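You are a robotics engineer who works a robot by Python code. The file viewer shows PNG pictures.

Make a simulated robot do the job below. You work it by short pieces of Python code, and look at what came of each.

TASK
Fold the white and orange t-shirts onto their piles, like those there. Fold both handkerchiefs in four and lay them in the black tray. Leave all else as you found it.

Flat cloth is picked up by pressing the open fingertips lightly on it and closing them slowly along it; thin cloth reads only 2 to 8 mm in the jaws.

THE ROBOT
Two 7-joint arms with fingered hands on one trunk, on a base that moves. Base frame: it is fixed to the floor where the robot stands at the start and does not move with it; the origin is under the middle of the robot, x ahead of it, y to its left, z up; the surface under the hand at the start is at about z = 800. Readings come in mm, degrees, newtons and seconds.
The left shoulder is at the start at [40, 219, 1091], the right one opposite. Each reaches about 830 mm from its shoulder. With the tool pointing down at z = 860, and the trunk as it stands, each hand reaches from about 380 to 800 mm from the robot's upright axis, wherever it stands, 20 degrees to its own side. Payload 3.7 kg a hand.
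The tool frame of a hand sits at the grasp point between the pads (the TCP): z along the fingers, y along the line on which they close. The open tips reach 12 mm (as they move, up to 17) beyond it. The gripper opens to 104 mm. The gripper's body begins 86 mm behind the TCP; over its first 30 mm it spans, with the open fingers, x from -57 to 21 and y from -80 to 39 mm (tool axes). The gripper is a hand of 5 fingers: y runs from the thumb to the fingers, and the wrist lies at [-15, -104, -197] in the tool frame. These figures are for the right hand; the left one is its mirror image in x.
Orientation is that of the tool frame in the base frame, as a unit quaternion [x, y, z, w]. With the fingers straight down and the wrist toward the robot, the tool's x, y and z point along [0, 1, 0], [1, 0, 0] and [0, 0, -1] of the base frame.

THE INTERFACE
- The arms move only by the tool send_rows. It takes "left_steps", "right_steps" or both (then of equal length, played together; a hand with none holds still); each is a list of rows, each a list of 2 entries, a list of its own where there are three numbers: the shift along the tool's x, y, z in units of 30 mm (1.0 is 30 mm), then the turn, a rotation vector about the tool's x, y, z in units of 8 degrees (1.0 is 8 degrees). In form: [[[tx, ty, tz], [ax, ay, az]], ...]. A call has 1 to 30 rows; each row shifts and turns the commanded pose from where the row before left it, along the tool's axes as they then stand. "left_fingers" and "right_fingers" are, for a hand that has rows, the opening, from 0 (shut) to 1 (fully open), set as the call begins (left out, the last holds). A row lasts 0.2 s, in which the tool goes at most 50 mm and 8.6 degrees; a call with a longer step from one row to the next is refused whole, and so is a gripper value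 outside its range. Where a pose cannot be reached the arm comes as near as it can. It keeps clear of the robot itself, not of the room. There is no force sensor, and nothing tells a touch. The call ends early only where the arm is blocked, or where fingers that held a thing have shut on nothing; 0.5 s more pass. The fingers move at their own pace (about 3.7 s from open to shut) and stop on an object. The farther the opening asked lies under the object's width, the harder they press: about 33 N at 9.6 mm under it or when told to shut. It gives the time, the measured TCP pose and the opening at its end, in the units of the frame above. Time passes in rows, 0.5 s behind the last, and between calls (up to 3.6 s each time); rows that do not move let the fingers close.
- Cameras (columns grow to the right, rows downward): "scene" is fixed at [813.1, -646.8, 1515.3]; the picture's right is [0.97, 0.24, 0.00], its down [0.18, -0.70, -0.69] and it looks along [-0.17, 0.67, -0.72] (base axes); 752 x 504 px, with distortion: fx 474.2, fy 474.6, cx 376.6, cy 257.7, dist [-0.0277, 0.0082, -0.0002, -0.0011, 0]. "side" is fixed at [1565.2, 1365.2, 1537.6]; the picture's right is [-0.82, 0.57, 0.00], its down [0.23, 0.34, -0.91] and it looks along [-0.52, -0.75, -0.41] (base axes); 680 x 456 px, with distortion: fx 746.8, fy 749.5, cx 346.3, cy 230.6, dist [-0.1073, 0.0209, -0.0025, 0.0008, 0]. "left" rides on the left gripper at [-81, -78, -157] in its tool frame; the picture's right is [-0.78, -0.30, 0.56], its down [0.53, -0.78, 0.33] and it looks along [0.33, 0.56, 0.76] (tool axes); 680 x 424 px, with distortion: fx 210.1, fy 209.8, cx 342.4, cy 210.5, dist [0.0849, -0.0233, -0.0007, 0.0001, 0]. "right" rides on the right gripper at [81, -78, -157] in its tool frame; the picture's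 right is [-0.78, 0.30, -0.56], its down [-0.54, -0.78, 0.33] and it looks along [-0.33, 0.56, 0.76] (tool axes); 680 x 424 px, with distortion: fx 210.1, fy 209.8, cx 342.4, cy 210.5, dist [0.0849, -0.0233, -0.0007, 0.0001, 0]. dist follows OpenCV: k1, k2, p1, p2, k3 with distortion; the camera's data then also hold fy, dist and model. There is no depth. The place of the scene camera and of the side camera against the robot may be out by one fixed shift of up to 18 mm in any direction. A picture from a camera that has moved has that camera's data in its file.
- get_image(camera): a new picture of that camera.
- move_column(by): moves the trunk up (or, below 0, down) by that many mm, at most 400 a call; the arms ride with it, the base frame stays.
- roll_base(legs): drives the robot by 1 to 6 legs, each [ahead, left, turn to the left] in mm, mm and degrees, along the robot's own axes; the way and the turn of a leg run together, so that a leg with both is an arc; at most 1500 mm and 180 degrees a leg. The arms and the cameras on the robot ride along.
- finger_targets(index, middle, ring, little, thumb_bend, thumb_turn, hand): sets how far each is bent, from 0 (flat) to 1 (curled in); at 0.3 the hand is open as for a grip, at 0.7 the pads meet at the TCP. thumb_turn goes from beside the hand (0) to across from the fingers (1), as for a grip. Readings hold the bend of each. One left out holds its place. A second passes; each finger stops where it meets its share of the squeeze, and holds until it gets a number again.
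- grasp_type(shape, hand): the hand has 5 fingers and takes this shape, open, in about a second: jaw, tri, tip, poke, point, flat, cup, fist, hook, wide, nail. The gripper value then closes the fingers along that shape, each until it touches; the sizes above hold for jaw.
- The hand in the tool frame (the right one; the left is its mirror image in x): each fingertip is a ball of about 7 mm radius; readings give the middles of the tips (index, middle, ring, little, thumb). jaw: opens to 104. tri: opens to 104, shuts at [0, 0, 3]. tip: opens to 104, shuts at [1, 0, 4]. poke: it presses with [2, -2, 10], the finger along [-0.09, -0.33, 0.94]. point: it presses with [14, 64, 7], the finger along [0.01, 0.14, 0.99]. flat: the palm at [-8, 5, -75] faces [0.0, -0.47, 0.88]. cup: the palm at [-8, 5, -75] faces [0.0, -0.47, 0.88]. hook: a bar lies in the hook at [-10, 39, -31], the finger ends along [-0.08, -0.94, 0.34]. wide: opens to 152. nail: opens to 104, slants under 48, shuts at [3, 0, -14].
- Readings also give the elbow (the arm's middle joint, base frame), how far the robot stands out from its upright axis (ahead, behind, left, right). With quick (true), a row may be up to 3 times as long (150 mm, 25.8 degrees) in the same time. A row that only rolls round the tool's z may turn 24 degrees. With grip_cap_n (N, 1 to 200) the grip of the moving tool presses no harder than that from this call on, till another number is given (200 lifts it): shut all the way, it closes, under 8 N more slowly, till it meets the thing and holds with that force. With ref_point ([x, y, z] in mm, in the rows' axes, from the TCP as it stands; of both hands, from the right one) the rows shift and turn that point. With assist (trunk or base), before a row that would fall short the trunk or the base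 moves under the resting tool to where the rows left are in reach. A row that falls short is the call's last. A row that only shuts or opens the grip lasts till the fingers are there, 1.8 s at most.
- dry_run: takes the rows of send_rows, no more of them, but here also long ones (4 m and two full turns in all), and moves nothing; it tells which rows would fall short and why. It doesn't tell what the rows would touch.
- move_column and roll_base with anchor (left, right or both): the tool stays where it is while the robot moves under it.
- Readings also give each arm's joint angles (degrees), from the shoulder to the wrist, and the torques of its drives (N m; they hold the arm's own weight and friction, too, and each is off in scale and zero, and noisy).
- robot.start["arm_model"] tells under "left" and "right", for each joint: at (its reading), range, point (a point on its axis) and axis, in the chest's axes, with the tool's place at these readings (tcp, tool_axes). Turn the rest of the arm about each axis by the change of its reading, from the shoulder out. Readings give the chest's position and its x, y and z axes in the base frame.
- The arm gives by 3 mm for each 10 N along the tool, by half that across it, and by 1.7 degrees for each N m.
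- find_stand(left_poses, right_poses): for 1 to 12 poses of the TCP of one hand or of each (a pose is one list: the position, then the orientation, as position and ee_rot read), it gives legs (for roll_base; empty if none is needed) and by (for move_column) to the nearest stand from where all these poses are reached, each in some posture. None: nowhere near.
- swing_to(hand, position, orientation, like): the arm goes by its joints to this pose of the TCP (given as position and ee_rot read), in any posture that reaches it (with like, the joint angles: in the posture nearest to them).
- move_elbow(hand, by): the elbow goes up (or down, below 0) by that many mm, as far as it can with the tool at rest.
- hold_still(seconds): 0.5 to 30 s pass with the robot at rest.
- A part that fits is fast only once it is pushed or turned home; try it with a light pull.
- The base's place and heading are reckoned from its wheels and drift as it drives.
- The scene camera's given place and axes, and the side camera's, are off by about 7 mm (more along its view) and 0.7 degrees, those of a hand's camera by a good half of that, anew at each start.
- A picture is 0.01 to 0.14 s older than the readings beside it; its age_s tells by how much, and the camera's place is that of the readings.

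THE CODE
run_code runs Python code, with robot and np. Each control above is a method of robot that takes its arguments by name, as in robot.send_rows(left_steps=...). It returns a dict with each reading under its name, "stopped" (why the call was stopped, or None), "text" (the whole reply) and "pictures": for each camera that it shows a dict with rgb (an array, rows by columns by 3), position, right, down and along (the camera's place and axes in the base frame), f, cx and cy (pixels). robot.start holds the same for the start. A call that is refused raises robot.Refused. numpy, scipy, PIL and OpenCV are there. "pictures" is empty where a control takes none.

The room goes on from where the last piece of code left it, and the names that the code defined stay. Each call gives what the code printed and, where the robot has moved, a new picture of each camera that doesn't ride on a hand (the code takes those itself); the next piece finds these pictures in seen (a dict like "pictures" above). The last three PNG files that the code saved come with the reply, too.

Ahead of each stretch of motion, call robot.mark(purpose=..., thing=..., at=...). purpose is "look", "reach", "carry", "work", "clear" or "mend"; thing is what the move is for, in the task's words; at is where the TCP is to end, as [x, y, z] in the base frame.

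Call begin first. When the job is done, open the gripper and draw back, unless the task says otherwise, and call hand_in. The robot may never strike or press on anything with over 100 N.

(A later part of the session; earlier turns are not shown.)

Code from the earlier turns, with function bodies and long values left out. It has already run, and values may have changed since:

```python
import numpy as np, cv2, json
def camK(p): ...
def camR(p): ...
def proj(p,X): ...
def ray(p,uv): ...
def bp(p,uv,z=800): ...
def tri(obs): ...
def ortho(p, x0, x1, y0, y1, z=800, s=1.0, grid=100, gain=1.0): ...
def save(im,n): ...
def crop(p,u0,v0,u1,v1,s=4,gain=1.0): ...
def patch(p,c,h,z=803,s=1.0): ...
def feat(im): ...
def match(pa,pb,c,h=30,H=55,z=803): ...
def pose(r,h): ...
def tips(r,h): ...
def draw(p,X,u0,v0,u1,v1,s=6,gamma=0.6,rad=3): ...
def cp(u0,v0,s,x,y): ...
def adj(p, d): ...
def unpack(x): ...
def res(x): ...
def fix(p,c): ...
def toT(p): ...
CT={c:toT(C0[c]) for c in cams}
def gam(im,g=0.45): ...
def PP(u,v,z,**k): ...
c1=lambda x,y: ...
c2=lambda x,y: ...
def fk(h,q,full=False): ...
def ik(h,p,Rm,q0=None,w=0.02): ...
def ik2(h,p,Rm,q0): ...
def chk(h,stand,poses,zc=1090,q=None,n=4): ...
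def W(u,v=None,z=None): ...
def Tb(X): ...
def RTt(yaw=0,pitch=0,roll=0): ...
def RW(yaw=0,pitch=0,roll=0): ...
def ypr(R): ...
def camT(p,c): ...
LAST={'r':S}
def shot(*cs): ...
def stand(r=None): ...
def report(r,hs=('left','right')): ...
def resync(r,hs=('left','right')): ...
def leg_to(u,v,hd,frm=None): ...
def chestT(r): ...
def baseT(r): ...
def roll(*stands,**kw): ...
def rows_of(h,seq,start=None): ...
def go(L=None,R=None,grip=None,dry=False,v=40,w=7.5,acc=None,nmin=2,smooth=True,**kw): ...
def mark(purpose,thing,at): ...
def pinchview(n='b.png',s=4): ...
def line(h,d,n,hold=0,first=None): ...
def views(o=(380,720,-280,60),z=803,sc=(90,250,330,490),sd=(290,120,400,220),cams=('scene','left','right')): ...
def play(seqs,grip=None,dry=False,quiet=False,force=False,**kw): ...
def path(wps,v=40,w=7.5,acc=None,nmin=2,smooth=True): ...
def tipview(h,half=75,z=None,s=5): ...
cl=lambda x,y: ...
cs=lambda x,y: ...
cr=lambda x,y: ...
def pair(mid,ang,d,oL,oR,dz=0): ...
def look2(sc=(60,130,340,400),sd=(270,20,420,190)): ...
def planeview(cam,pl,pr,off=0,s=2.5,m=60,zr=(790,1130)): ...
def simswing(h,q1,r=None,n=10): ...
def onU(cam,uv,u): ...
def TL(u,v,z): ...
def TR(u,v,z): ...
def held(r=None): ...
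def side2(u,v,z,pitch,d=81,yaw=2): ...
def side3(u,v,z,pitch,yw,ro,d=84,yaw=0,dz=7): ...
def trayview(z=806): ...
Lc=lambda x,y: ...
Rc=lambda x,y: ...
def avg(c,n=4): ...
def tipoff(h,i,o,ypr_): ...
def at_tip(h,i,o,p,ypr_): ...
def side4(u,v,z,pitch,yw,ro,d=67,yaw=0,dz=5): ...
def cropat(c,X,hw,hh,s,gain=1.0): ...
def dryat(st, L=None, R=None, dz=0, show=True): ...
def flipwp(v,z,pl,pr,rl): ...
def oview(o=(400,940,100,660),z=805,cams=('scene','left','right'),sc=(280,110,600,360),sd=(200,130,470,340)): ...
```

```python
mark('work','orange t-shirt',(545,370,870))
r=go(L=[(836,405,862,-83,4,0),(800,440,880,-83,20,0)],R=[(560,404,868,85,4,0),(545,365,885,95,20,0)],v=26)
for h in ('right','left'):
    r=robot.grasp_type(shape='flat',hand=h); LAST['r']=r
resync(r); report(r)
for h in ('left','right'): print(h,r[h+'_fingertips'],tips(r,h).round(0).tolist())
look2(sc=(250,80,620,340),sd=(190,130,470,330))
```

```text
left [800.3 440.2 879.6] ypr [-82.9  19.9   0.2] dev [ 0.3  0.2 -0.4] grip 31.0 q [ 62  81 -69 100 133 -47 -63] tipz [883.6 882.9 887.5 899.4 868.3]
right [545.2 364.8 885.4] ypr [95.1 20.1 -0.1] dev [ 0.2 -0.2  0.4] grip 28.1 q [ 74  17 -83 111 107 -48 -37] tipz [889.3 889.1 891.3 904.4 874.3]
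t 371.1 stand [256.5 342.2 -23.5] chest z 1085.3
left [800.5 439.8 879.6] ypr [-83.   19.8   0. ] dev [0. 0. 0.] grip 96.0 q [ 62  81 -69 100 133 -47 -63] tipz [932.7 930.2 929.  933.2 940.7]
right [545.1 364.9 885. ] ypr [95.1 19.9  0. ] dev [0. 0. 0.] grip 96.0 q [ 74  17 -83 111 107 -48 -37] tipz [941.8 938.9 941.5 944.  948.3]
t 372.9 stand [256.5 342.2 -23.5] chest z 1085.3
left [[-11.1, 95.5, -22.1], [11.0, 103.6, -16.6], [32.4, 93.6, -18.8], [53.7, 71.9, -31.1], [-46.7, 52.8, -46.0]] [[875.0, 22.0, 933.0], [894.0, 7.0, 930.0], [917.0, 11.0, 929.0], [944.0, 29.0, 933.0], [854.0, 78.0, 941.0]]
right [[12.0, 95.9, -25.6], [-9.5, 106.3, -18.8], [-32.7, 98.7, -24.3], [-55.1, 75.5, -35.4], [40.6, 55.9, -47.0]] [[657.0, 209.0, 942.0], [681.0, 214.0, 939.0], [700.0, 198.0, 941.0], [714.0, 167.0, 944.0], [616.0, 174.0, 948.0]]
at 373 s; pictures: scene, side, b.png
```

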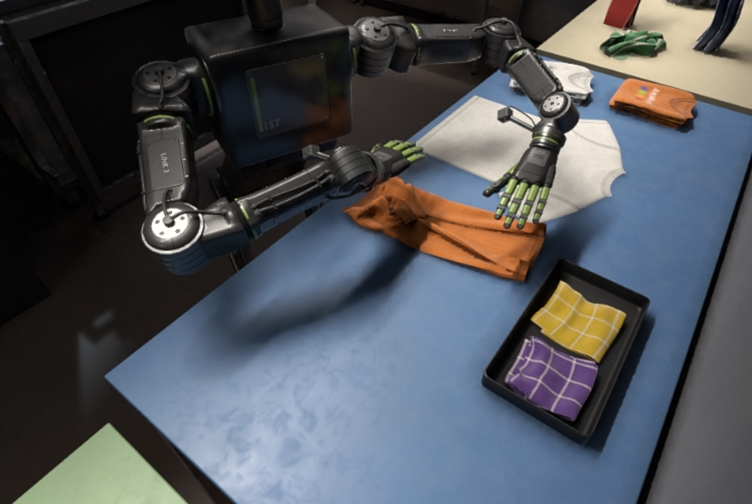

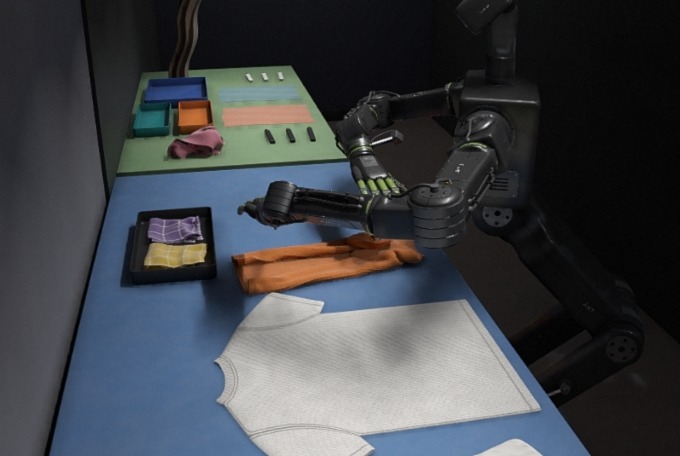

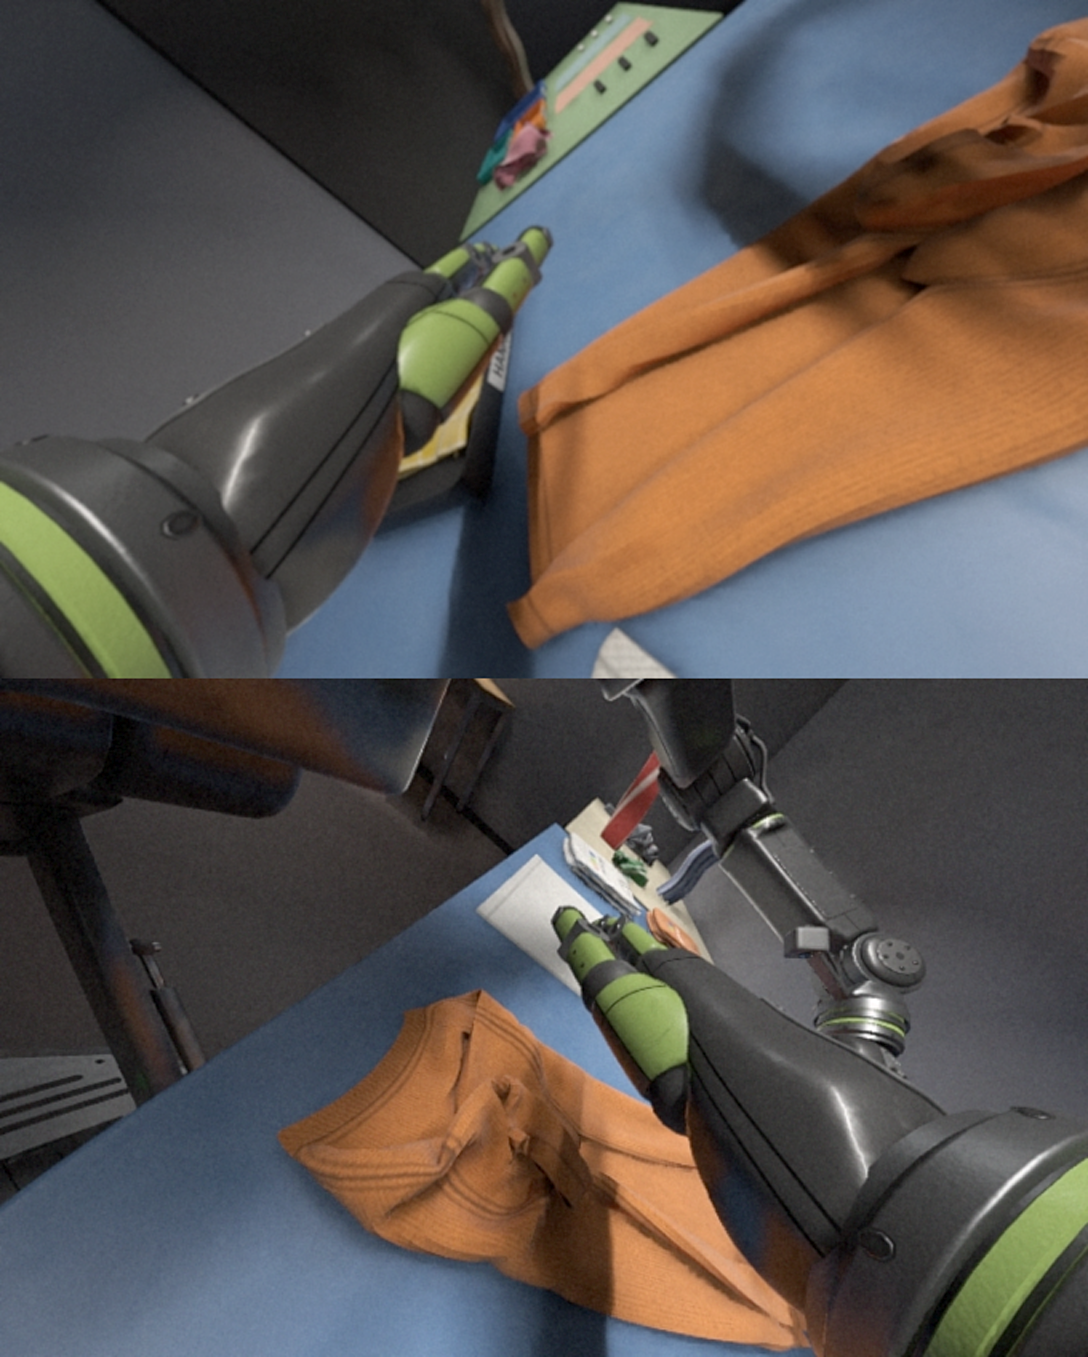

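```python
mark('work','orange t-shirt',(542,372,757))
r=go(L=[(778,440,800,-83,27,0),(778,440,755)],R=[(542,372,803,96,27,0),(542,372,758)],v=22)
for h in ('left','right'): print(h,r[h+'_bend'],r[h+'_elbow'])
look2(sc=(250,120,620,340),sd=(190,150,470,330))
```

```text
left [777.9 439.3 755.2] ypr [-83.2  27.2   0.1] dev [-0.1 -0.7  0.2] grip 96.0 q [ 37  76 -65  94 156 -37 -99] tipz [821.4 821.6 821.7 823.5 822.2]
right [542.3 372.1 758. ] ypr [95.9 26.8 -0.1] dev [0.3 0.1 0. ] grip 96.0 q [ 54  18 -86 100 108 -44 -63] tipz [824.1 823.2 824.2 823.7 825.1]
t 375.0 stand [256.5 342.2 -23.5] chest z 1085.5
left [0.01, 0.0, 0.0, 0.0, 0.7, 0.0] [816.0, 505.2, 1016.9]
right [0.01, 0.0, 0.0, 0.01, 0.7, 0.0] [354.1, -197.8, 906.1]
at 375 s; pictures: scene, side, b.png
```

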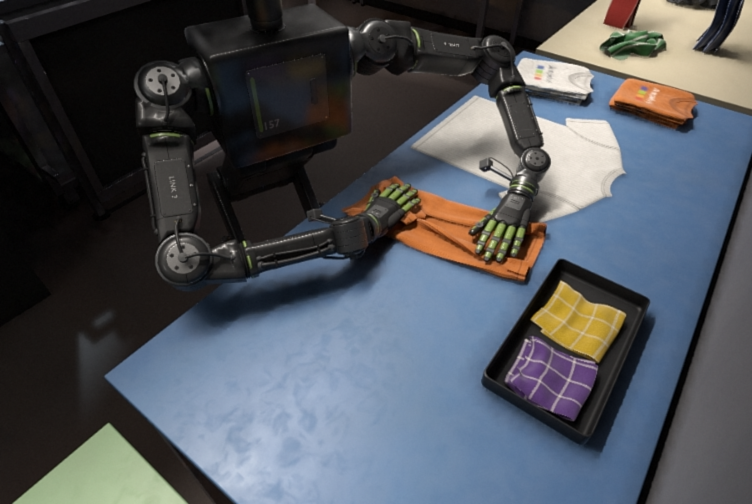

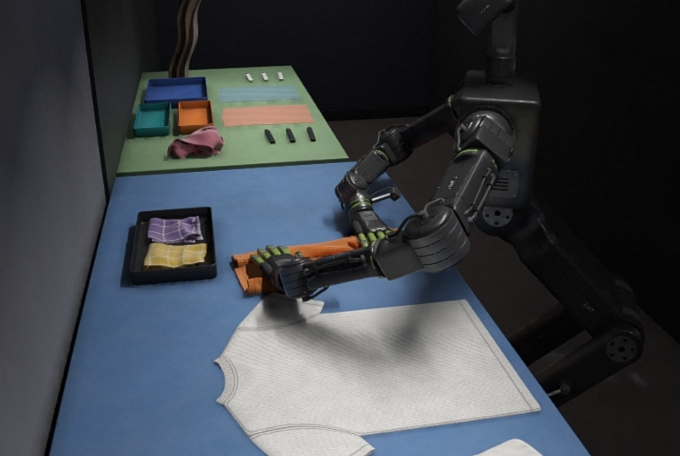

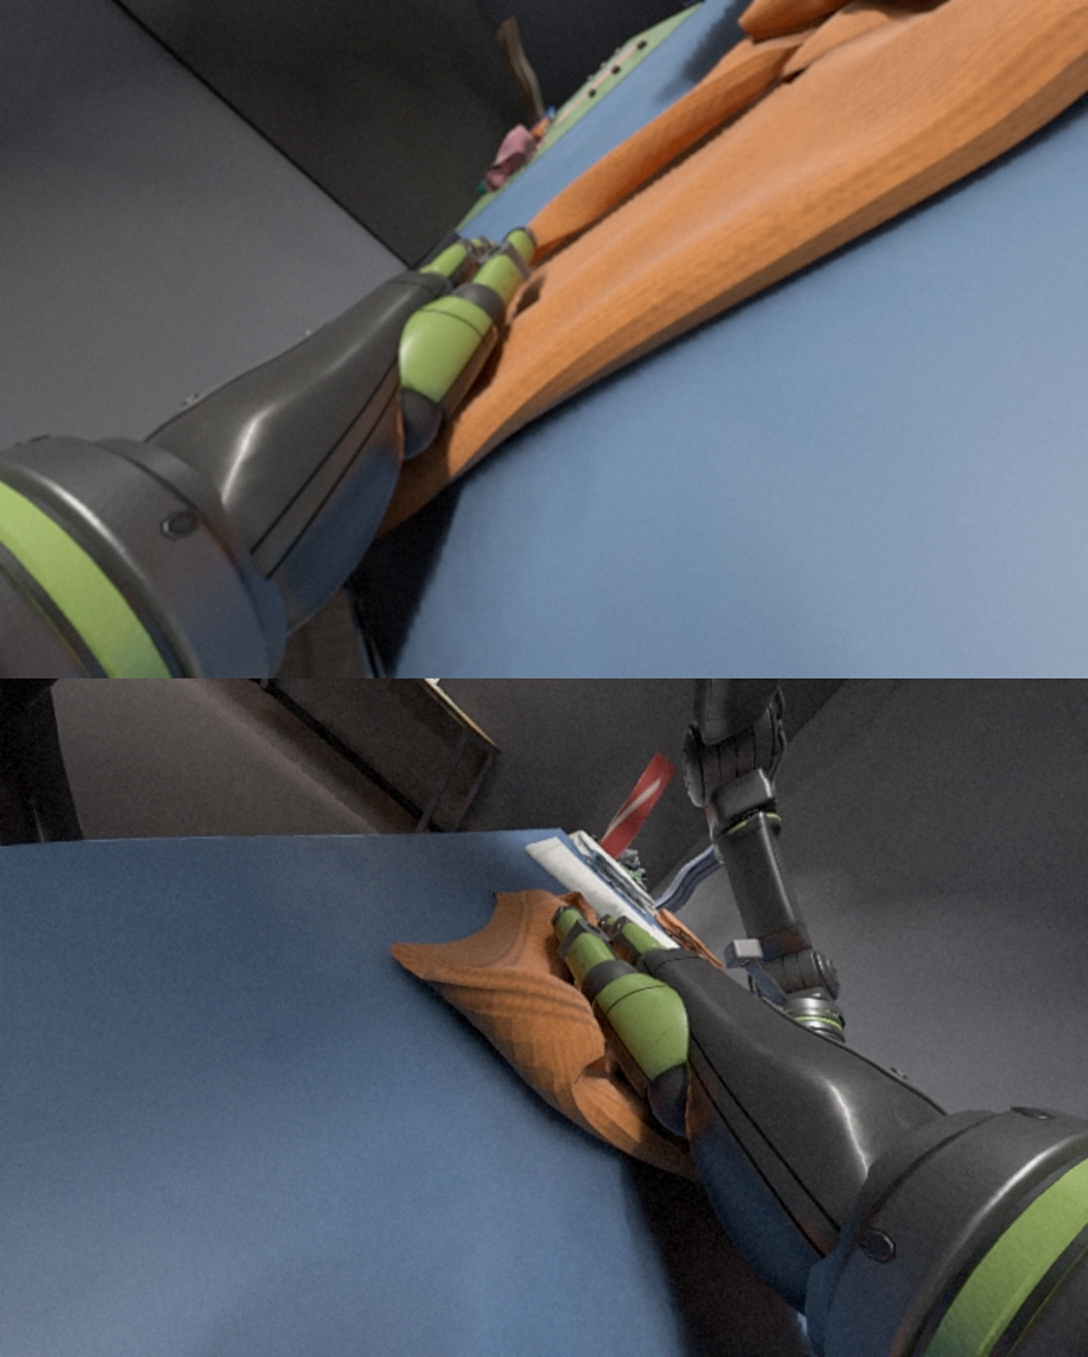

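```python
mark('work','orange t-shirt',(542,372,751))
r=go(L=[(778,440,746)],R=[(542,372,751)],v=8)
mark('reach','orange t-shirt',(800,440,885))
r=go(L=[(778,440,790,-83,25,0),(800,450,890,-62,10,0)],R=[(542,372,795,96,25,0),(610,330,895,72,10,0)],v=36)
for h in ('right','left'):
    r=robot.grasp_type(shape='jaw',hand=h); LAST['r']=r
resync(r); report(r)
oview(o=(420,920,230,590),z=812,cams=('scene','side'),sc=(320,140,580,320),sd=(210,190,440,320))
```

```text
left [778.3 439.7 745.9] ypr [-83.2  27.2   0.1] dev [ 0.3 -0.3 -0.1] grip 0.0 q [ 32  75 -60  92 155 -38 -99] tipz [812.1 812.3 813.1 814.2 812.9]
right [542.4 372.2 751.1] ypr [95.8 26.8 -0.1] dev [0.4 0.2 0.1] grip 0.0 q [ 53  18 -86  99 108 -44 -64] tipz [816.9 815.2 817.4 816.9 819.6]
t 376.9 stand [256.5 342.2 -23.5] chest z 1085.1
left [800.2 450.5 889.3] ypr [-62.   10.3  -0.3] dev [ 0.2  0.5 -0.7] grip 96.0 q [ 54  84 -55 113  98 -44 -15] tipz [931.3 928.2 930.  939.5 945.7]
right [610.  329.2 894.6] ypr [72.  10.1 -0.1] dev [ 0.  -0.8 -0.4] grip 0.0 q [ 86  18 -88 110  90 -45  -5] tipz [931.3 931.9 935.8 942.7 950.3]
t 379.2 stand [256.5 342.2 -23.5] chest z 1084.9
left [800.2 450.6 889. ] ypr [-62.   10.3  -0.3] dev [0. 0. 0.] grip 100.0 q [ 54  84 -55 113  98 -44 -15] tipz [896.5 895.7 901.  918.8 875.8]
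right [609.9 329.4 894.5] ypr [72.  10.1 -0.1] dev [0. 0. 0.] grip 97.7 q [ 86  18 -88 110  90 -45  -5] tipz [901.4 901.  905.4 923.2 881.8]
t 381.1 stand [256.5 342.2 -23.5] chest z 1084.9
at 382 s; pictures: scene, side, c.png, b.png
```

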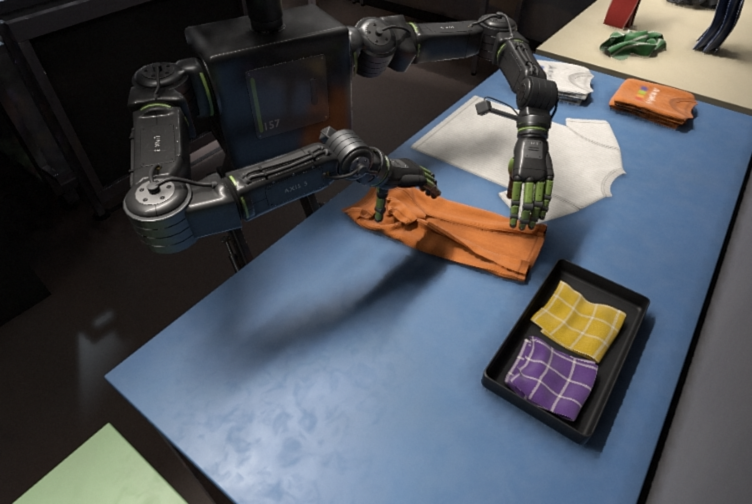

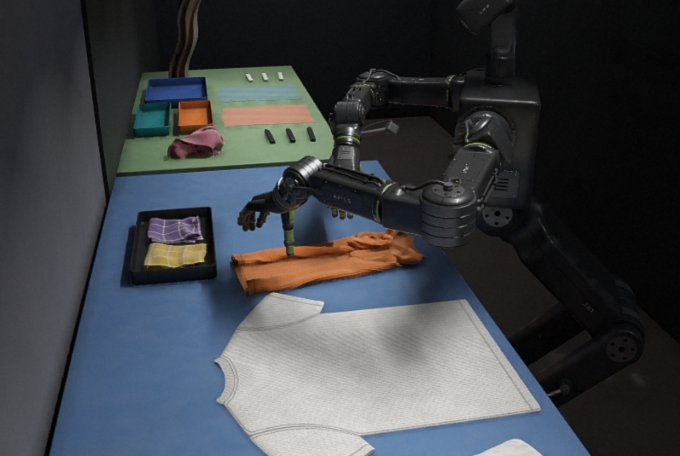

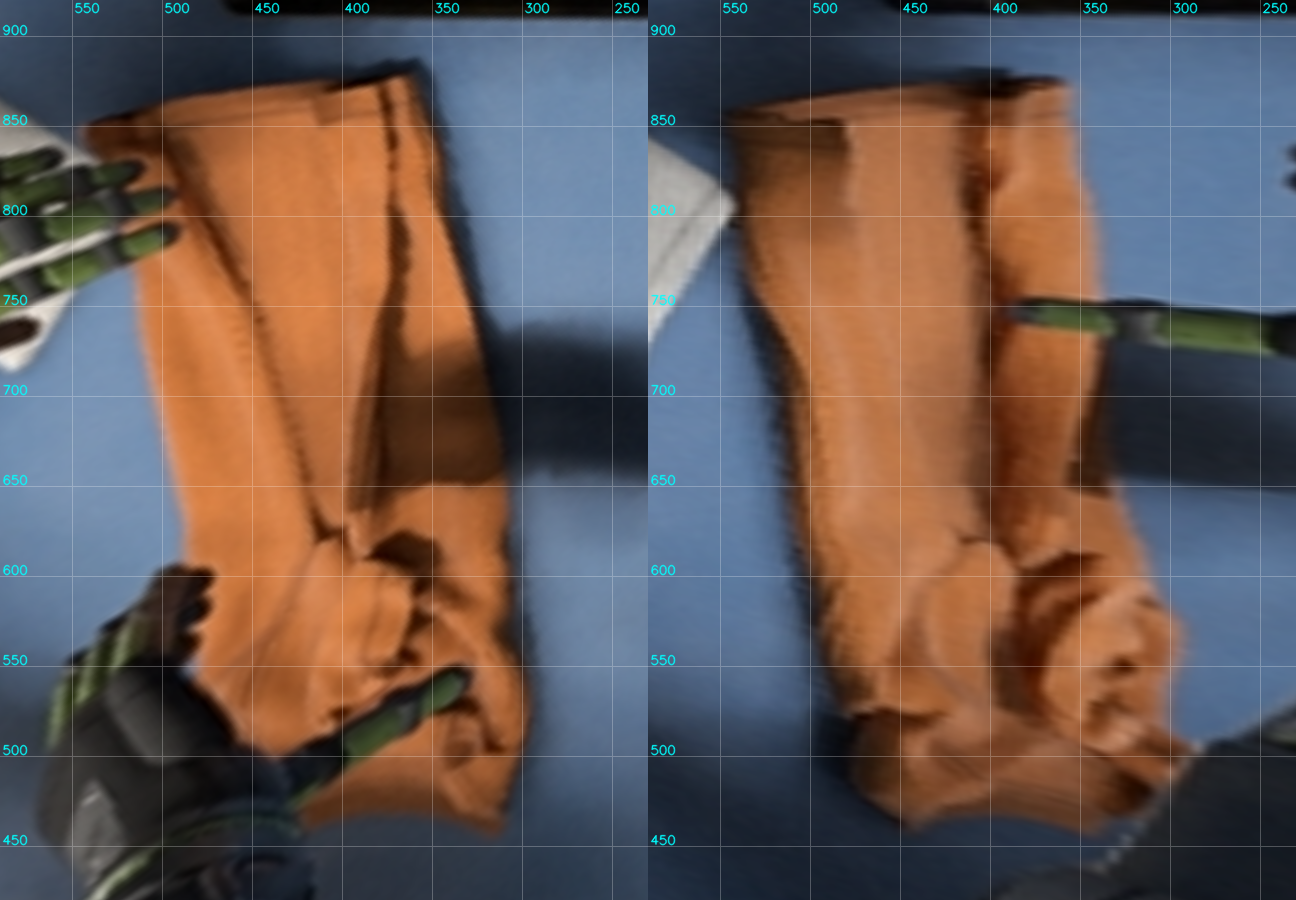

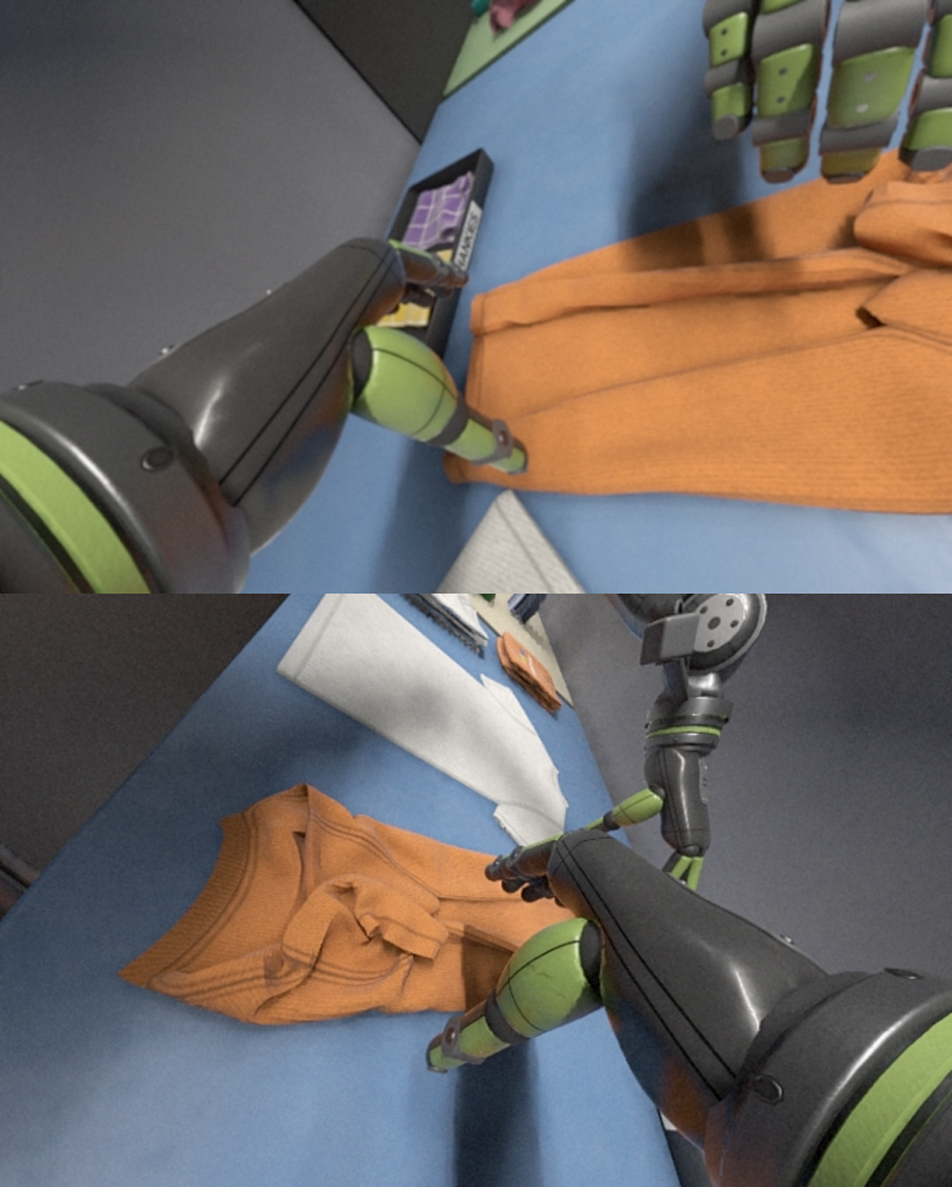

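```python
Ls=[(800,490,880,-20,4,-3),(829,495,808,-10,0,-4),(810,490,870,-10,3,-4),(750,480,945,-12,10,-4),(660,465,965,-14,12,-4),(570,450,925,-18,12,-4),(522,442,850,-20,10,-4),(490,436,900,-22,5,-4)]
Rs=[(780,360,880,40,4,3),(846,377,811,26,0,4),(826,372,873,26,3,4),(765,362,948,28,10,4),(675,347,968,30,12,4),(584,332,928,32,12,4),(534,324,853,34,10,4),(502,318,903,36,5,4)]
for st in [(130,335,8),(160,338,8),(190,340,8),(220,345,8)]:
    for dz in (0,):
        dryat(st,L=Ls,R=Rs,dz=dz)
qL=chk('left',(160,338,8),Ls,zc=1086,q=LAST['r']['left_joint angles']); qR=chk('right',(160,338,8),Rs,zc=1086,q=LAST['r']['right_joint angles'])
```

```text
(130, 335, 8) 0 every row is in reach
(160, 338, 8) 0 right hand would fall short: row 8 (row 8: joint 4 at its end (1 is at the shoulder); short by 41.0 mm and 4.0 degrees; the last pose is in reach with the trunk moved by -100.0 mm; with assist the robot looks for a place from which the rows are in reach)
(190, 340, 8) 0 left hand would fall short: row 7, 8 (row 7: joint 4 at its end (1 is at the shoulder); short by 34.0 mm and 1.0 degrees; the last pose is in reach with the trunk moved by -250.0 mm; with assist the robot looks for a place from which the rows are in reach)
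right hand would fall short: row 7, 8 (row 7: joint 4 at its end (1 is at the shoulder); short by 57.0 mm and 1.0 degrees; the last pose is in reach with the trunk moved by -150.0 mm; with assist the robot looks for a place from which the rows are in reach)
(220, 345, 8) 0 left hand would fall short: row 6, 7, 8 (row 6: joint 4 at its end (1 is at the shoulder); short by 11.0 mm and 0.0 degrees; the last pose is in reach with the trunk moved by -200.0 mm; with assist the robot looks for a place from which the rows are in reach)
right hand would fall short: row 6, 7, 8 (row 6: joint 4 at its end (1 is at the shoulder); short by 17.0 mm and 0.0 degrees; the last pose is in reach with the trunk moved by -200.0 mm; with assist the robot looks for a place from which the rows are in reach)
l (800, 490, 880, -20, 4, -3) err 0(0) mm 0 deg [ 78  22 -70  67  65 -59  17] el [ 334  319 1028] wr [ 563  139 1068]
l (829, 495, 808, -10, 0, -4) err 0(0) mm 0 deg [ 75  13 -74  50  62 -53  21] el [ 342  273 1011] wr [ 594  122 1004]
l (810, 490, 870, -10, 3, -4) err 0(0) mm 0 deg [ 79  20 -74  65  60 -59  30] el [ 339  308 1032] wr [ 565  123 1060]
l (750, 480, 945, -12, 10, -4) err 0(0) mm 0 deg [ 79  30 -68  91  54 -67  41] el [ 319  361 1041] wr [ 485  132 1120]
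l (660, 465, 965, -14, 12, -4) err 0(0) mm 0 deg [ 77  37 -64 114  52 -76  51] el [ 298  396 1034] wr [ 391  136 1135]
l (570, 450, 925, -18, 12, -4) err 0(0) mm 0 deg [ 71  43 -68 133  46 -78  61] el [ 272  423 1015] wr [ 306  142 1095]
l (522, 442, 850, -20, 10, -4) err 0(0) mm 0 deg [ 66  46 -81 140  32 -73  68] el [254 434 993] wr [ 266  142 1025]
l (490, 436, 900, -22, 5, -4) err 5(5) mm 1 deg [ 70  41 -69 142  51 -85  65] el [ 276  416 1009] wr [ 259  134 1089]
r (780, 360, 880, 40, 4, 3) err 0(0) mm 0 deg [ 83  29 -82  79  73 -53  21] el [ 323 -356 1056] wr [ 531 -148 1068]
r (846, 377, 811, 26, 0, 4) err 0(0) mm 0 deg [ 79  13 -82  49  69 -51  23] el [ 346 -271 1028] wr [ 594 -116 1007]
r (826, 372, 873, 26, 3, 4) err 0(0) mm 0 deg [ 82  20 -79  65  64 -57  31] el [ 340 -310 1047] wr [ 564 -122 1063]
r (765, 362, 948, 28, 10, 4) err 0(0) mm 0 deg [ 81  31 -71  91  56 -65  42] el [ 318 -366 1052] wr [ 484 -134 1123]
r (675, 347, 968, 30, 12, 4) err 0(0) mm 0 deg [ 78  39 -65 115  53 -75  51] el [ 293 -402 1040] wr [ 390 -143 1138]
r (584, 332, 928, 32, 12, 4) err 0(0) mm 0 deg [ 71  45 -67 135  46 -79  62] el [ 266 -430 1019] wr [ 300 -149 1098]
r (534, 324, 853, 34, 10, 4) err 0(0) mm 0 deg [ 65  48 -80 142  32 -74  69] el [ 244 -443  996] wr [ 258 -152 1028]
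r (502, 318, 903, 36, 5, 4) err 11(11) mm 3 deg [ 105   46 -104  142   57  -64   79] el [ 265 -434 1144] wr [ 264 -144 1095]
at 384 s; pictures: scene, side
```

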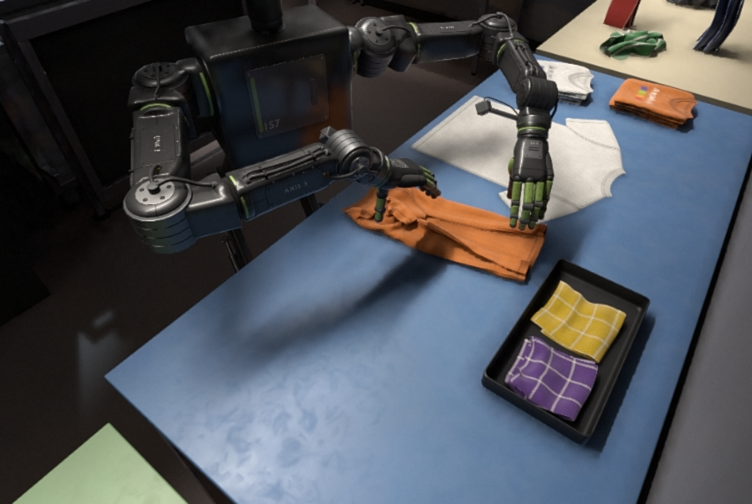

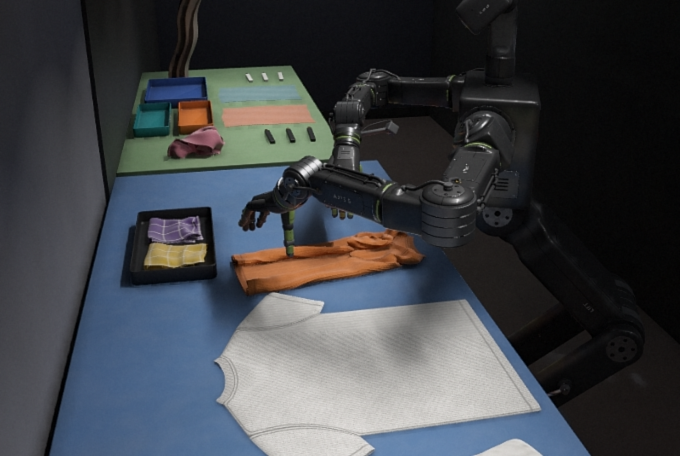

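```python
mark('reach','orange t-shirt',(829,495,860))
roll((130,335,8))
r=go(L=[(760,560,900,-16,6,-2),(829,495,860,-10,0,-4)],R=[(720,385,905,45,6,2),(846,377,863,26,0,4)],grip=32,v=42)
shot('scene','side','left','right')
save(np.hstack([ortho(CT[c],700,920,300,580,z=815,s=2,grid=50) for c in ('scene','left','right')]),'c.png'); pinchview(s=4)
```

```text
left [540.1 711.5 888.8] ypr [-30.7  10.3  -0.4] dev [0. 0. 0.] grip 104.1 q [ 54  84 -55 113  98 -44 -15] tipz [896.3 895.1 898.9 915.3 875.2]
right [440.7 509.8 895.2] ypr [103.3  10.1   0. ] dev [0. 0. 0.] grip 97.7 q [ 86  18 -88 110  90 -45  -5] tipz [902.2 901.7 906.1 923.9 882.4]
t 385.9 stand [132.5 334.4   7.7] chest z 1084.7
left [828.  494.  861.8] ypr [-10.    0.1  -3.8] dev [-1.  -1.   1.8] grip 29.9 q [ 79   8 -64  40  60 -60  13] tipz [858.6 856.5 859.4 871.4 859.1]
right [844.5 377.2 864.3] ypr [25.9  0.   4. ] dev [-1.5  0.2  1.3] grip 31.3 q [ 87   8 -87  38  81 -52  15] tipz [860.8 859.6 861.  872.9 860.7]
t 390.0 stand [132.3 334.4   7.6] chest z 1085.1
at 390 s; pictures: scene, side, c.png, b.png
```

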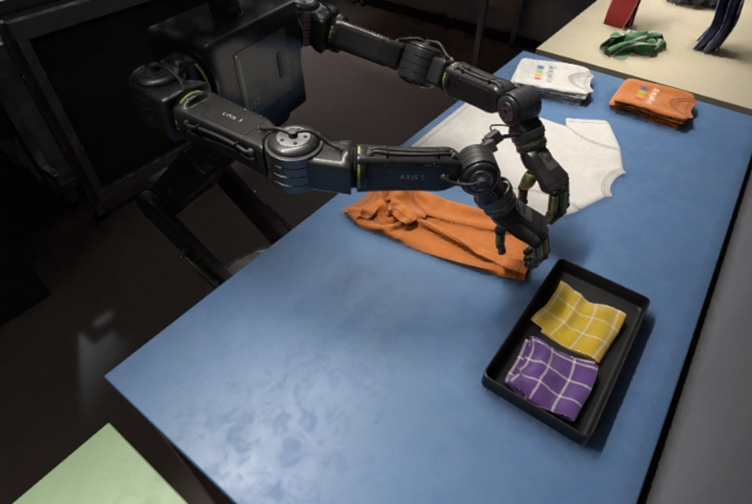

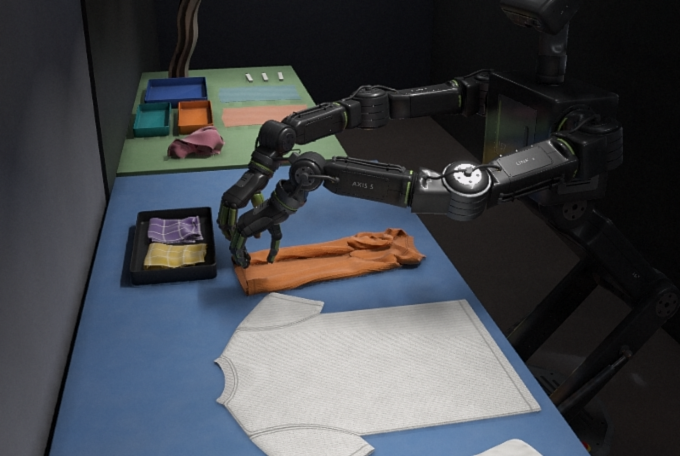

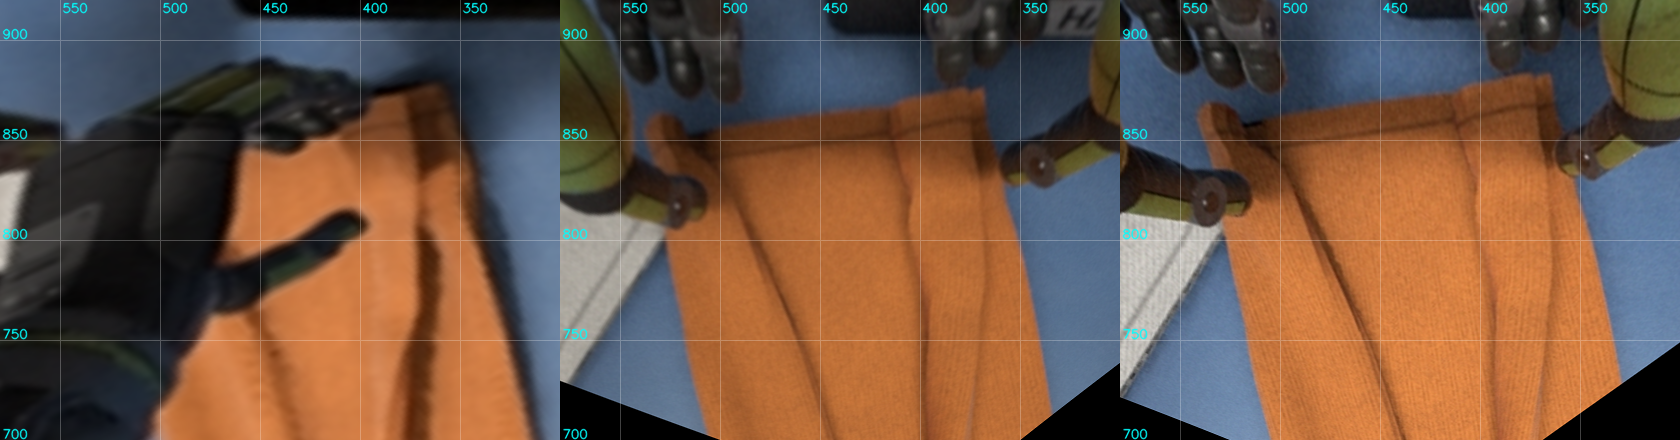

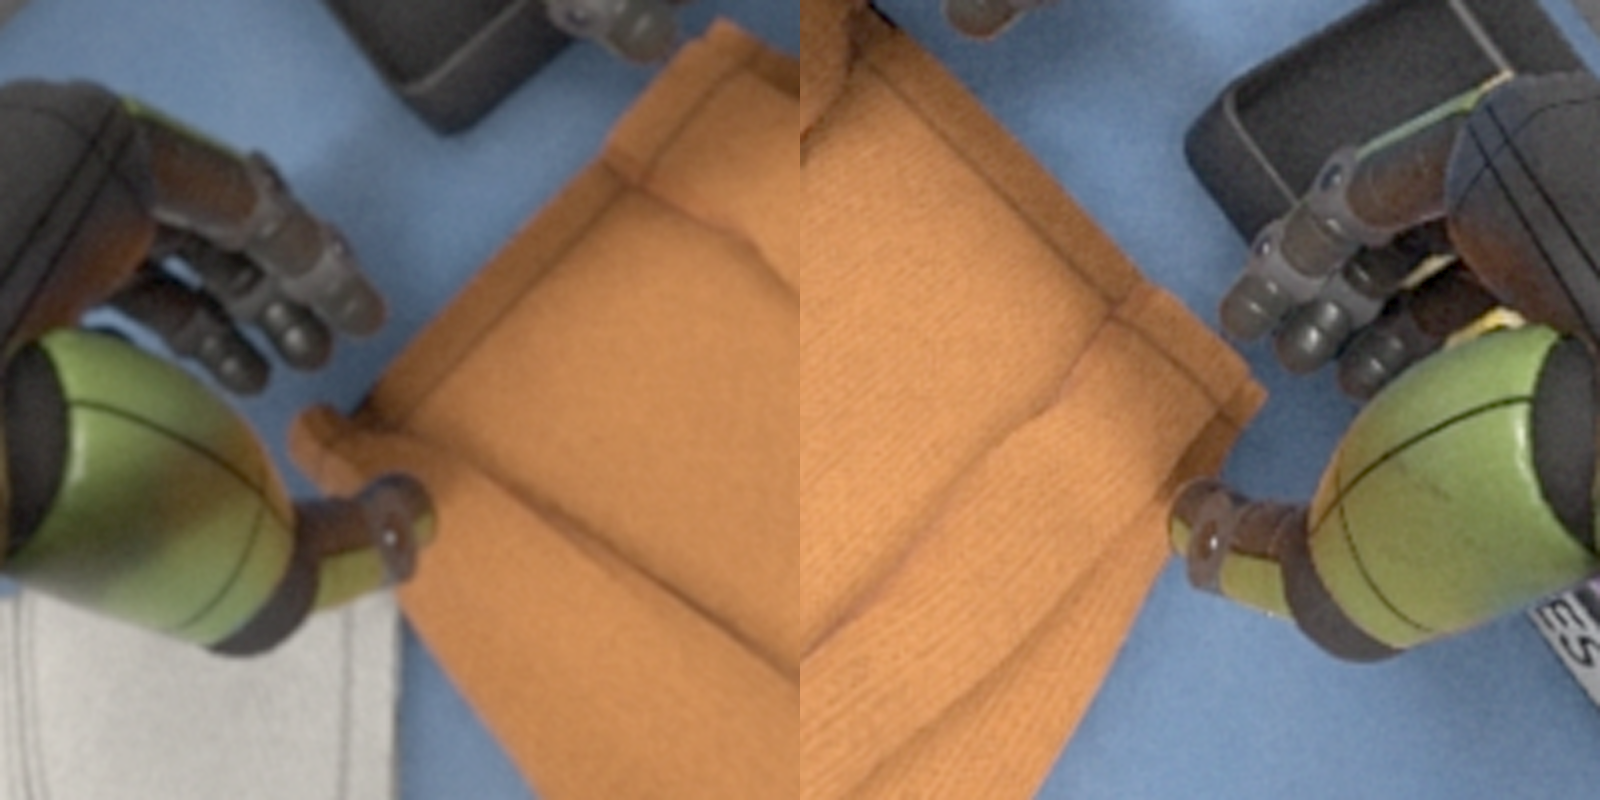

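```python
mark('reach','orange t-shirt',(826,502,809))
r=go(L=[(826,502,828,-10,0,-4),(826,502,808.5)],R=[(845,379,831,26,0,4),(845,379,811.5)],v=14)
shot('left','right'); pinchview(s=4); held()
```

```text
left [824.9 501.1 812.2] ypr [-10.1   0.2  -3.9] dev [-1.1 -0.9  3.7] grip 30.7 q [ 74   8 -64  39  59 -55  11] tipz [809.  806.4 809.8 821.8 809.4]
right [844.7 379.5 819. ] ypr [25.9  0.5  4. ] dev [-0.3  0.5  7.5] grip 31.6 q [ 82   6 -86  35  79 -48  13] tipz [816.5 815.3 815.9 827.8 815.2]
t 391.7 stand [132.3 334.4   7.6] chest z 1085.3
left [[-6.4, 23.3, 3.7], [11.1, 22.8, 5.1], [0.6, -23.1, 2.7]]
right [[6.3, 21.8, 3.1], [-11.0, 21.8, 3.1], [-0.5, -24.7, 3.6]]
at 392 s; pictures: scene, side, b.png
```

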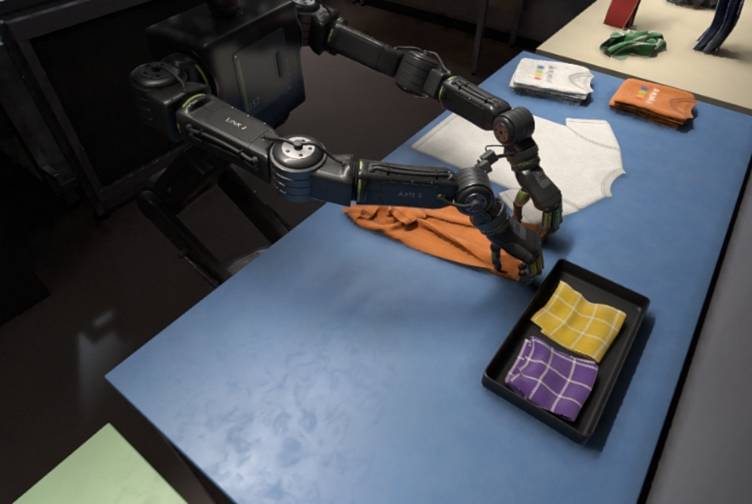

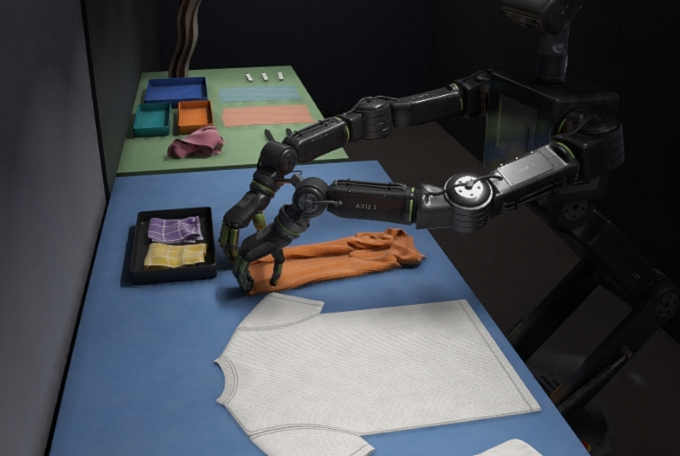

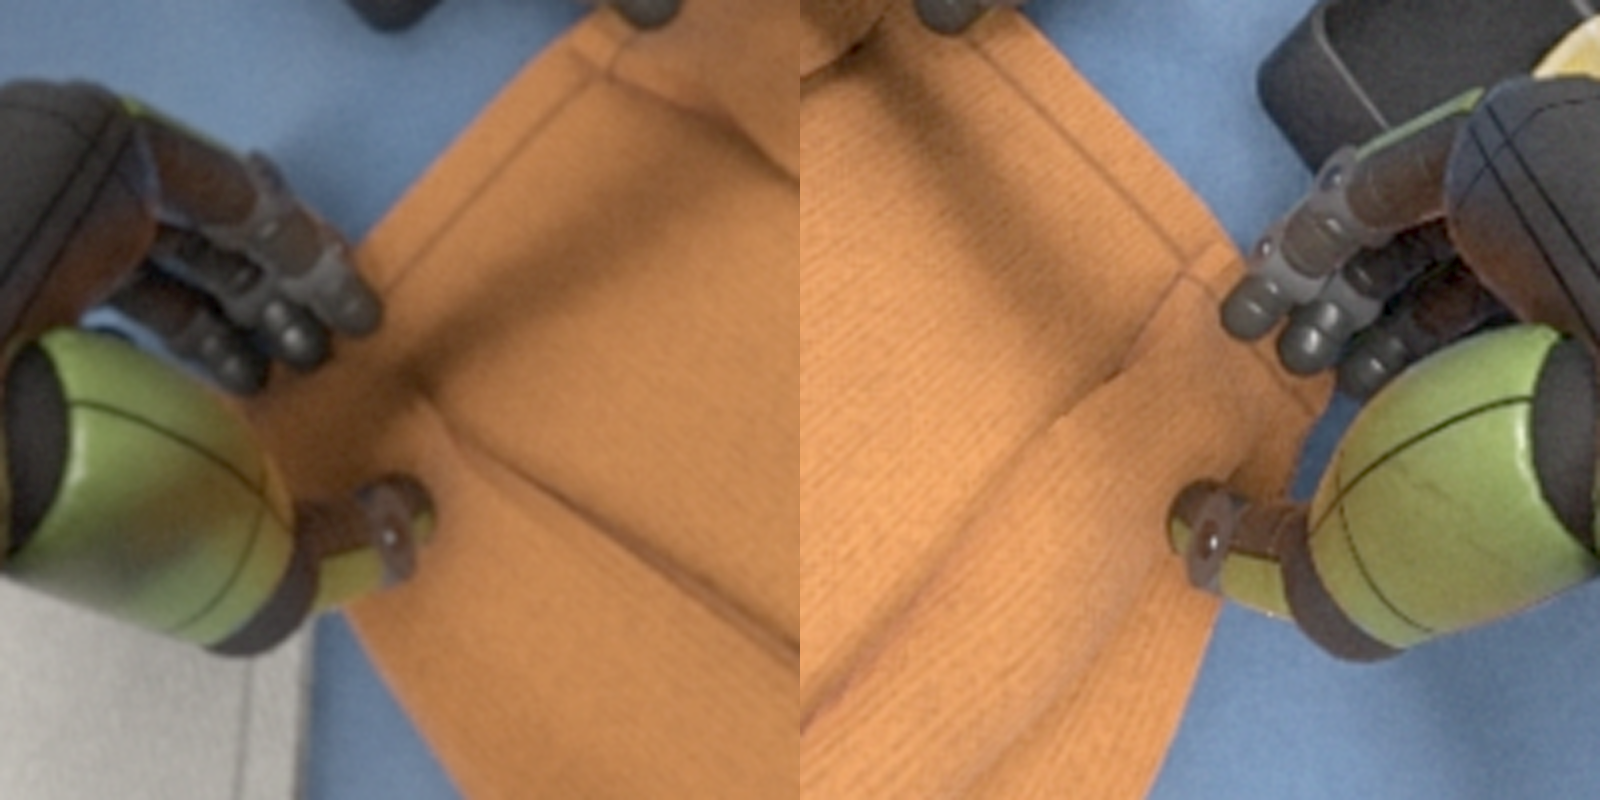

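```python
mark('reach','orange t-shirt',(820,503,808))
r=play({'left':line('left',(-7,1,0),6,hold=3,first=(0,0,-1)),'right':line('right',(-6,-3,0),6,hold=3,first=(0,0,1.5))},grip=0); held()
mark('work','orange t-shirt',(806,498,868))
r=go(L=[(817,502,835,-10,0,-4),(806,498,868,-10,3,-4)],R=[(837,376,841,26,0,4),(826,374,874,26,3,4)],v=16); held()
shot('scene','side','left','right'); pinchview(s=4)
save(gam(np.hstack([crop(CT['scene'],330,150,580,310,s=4)[:640],crop(CT['side'],200,180,440,320,s=3.5*1.31)[:640]]),0.8),'a.png')
```

```text
left [817.6 502.  812.2] ypr [-10.1   0.3  -3.8] dev [-1.4 -1.   4.7] grip 0.0 q [ 73  10 -64  44  58 -56  14] tipz [807.7 807.1 810.  821.6 809.2]
right [837.9 377.4 819.7] ypr [25.9  0.4  4.3] dev [-1.1  1.4  6.7] grip 0.0 q [ 82   9 -87  40  78 -48  16] tipz [814.9 817.8 816.  829.3 816.5]
t 394.0 stand [132.3 334.4   7.6] chest z 1085.2
left [[-6.3, 6.6, 5.0], [12.2, 4.3, 4.3], [-0.6, -8.9, 3.0]]
right [[7.6, 7.6, 5.4], [-9.0, -2.3, 1.2], [1.4, -4.1, 3.3]]
left [804.5 497.8 868.9] ypr [-9.9  2.7 -4. ] dev [-1.5 -0.2  0.9] grip 0.0 q [ 76  16 -65  58  57 -61  22] tipz [864.4 864.1 866.6 878.2 865.6]
right [824.3 373.4 876. ] ypr [26.2  2.9  4.1] dev [-1.7 -0.6  2. ] grip 0.0 q [ 89  16 -91  55  77 -50  26] tipz [871.6 874.  872.4 885.8 872.6]
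t 395.8 stand [132.3 334.4   7.6] chest z 1082.2
left [[-5.9, 6.8, 5.2], [11.4, 3.4, 4.2], [-0.6, -6.7, 3.0]]
right [[7.6, 7.6, 5.4], [-9.0, -2.3, 1.2], [1.4, -4.1, 3.3]]
at 396 s; pictures: scene, side, b.png
```

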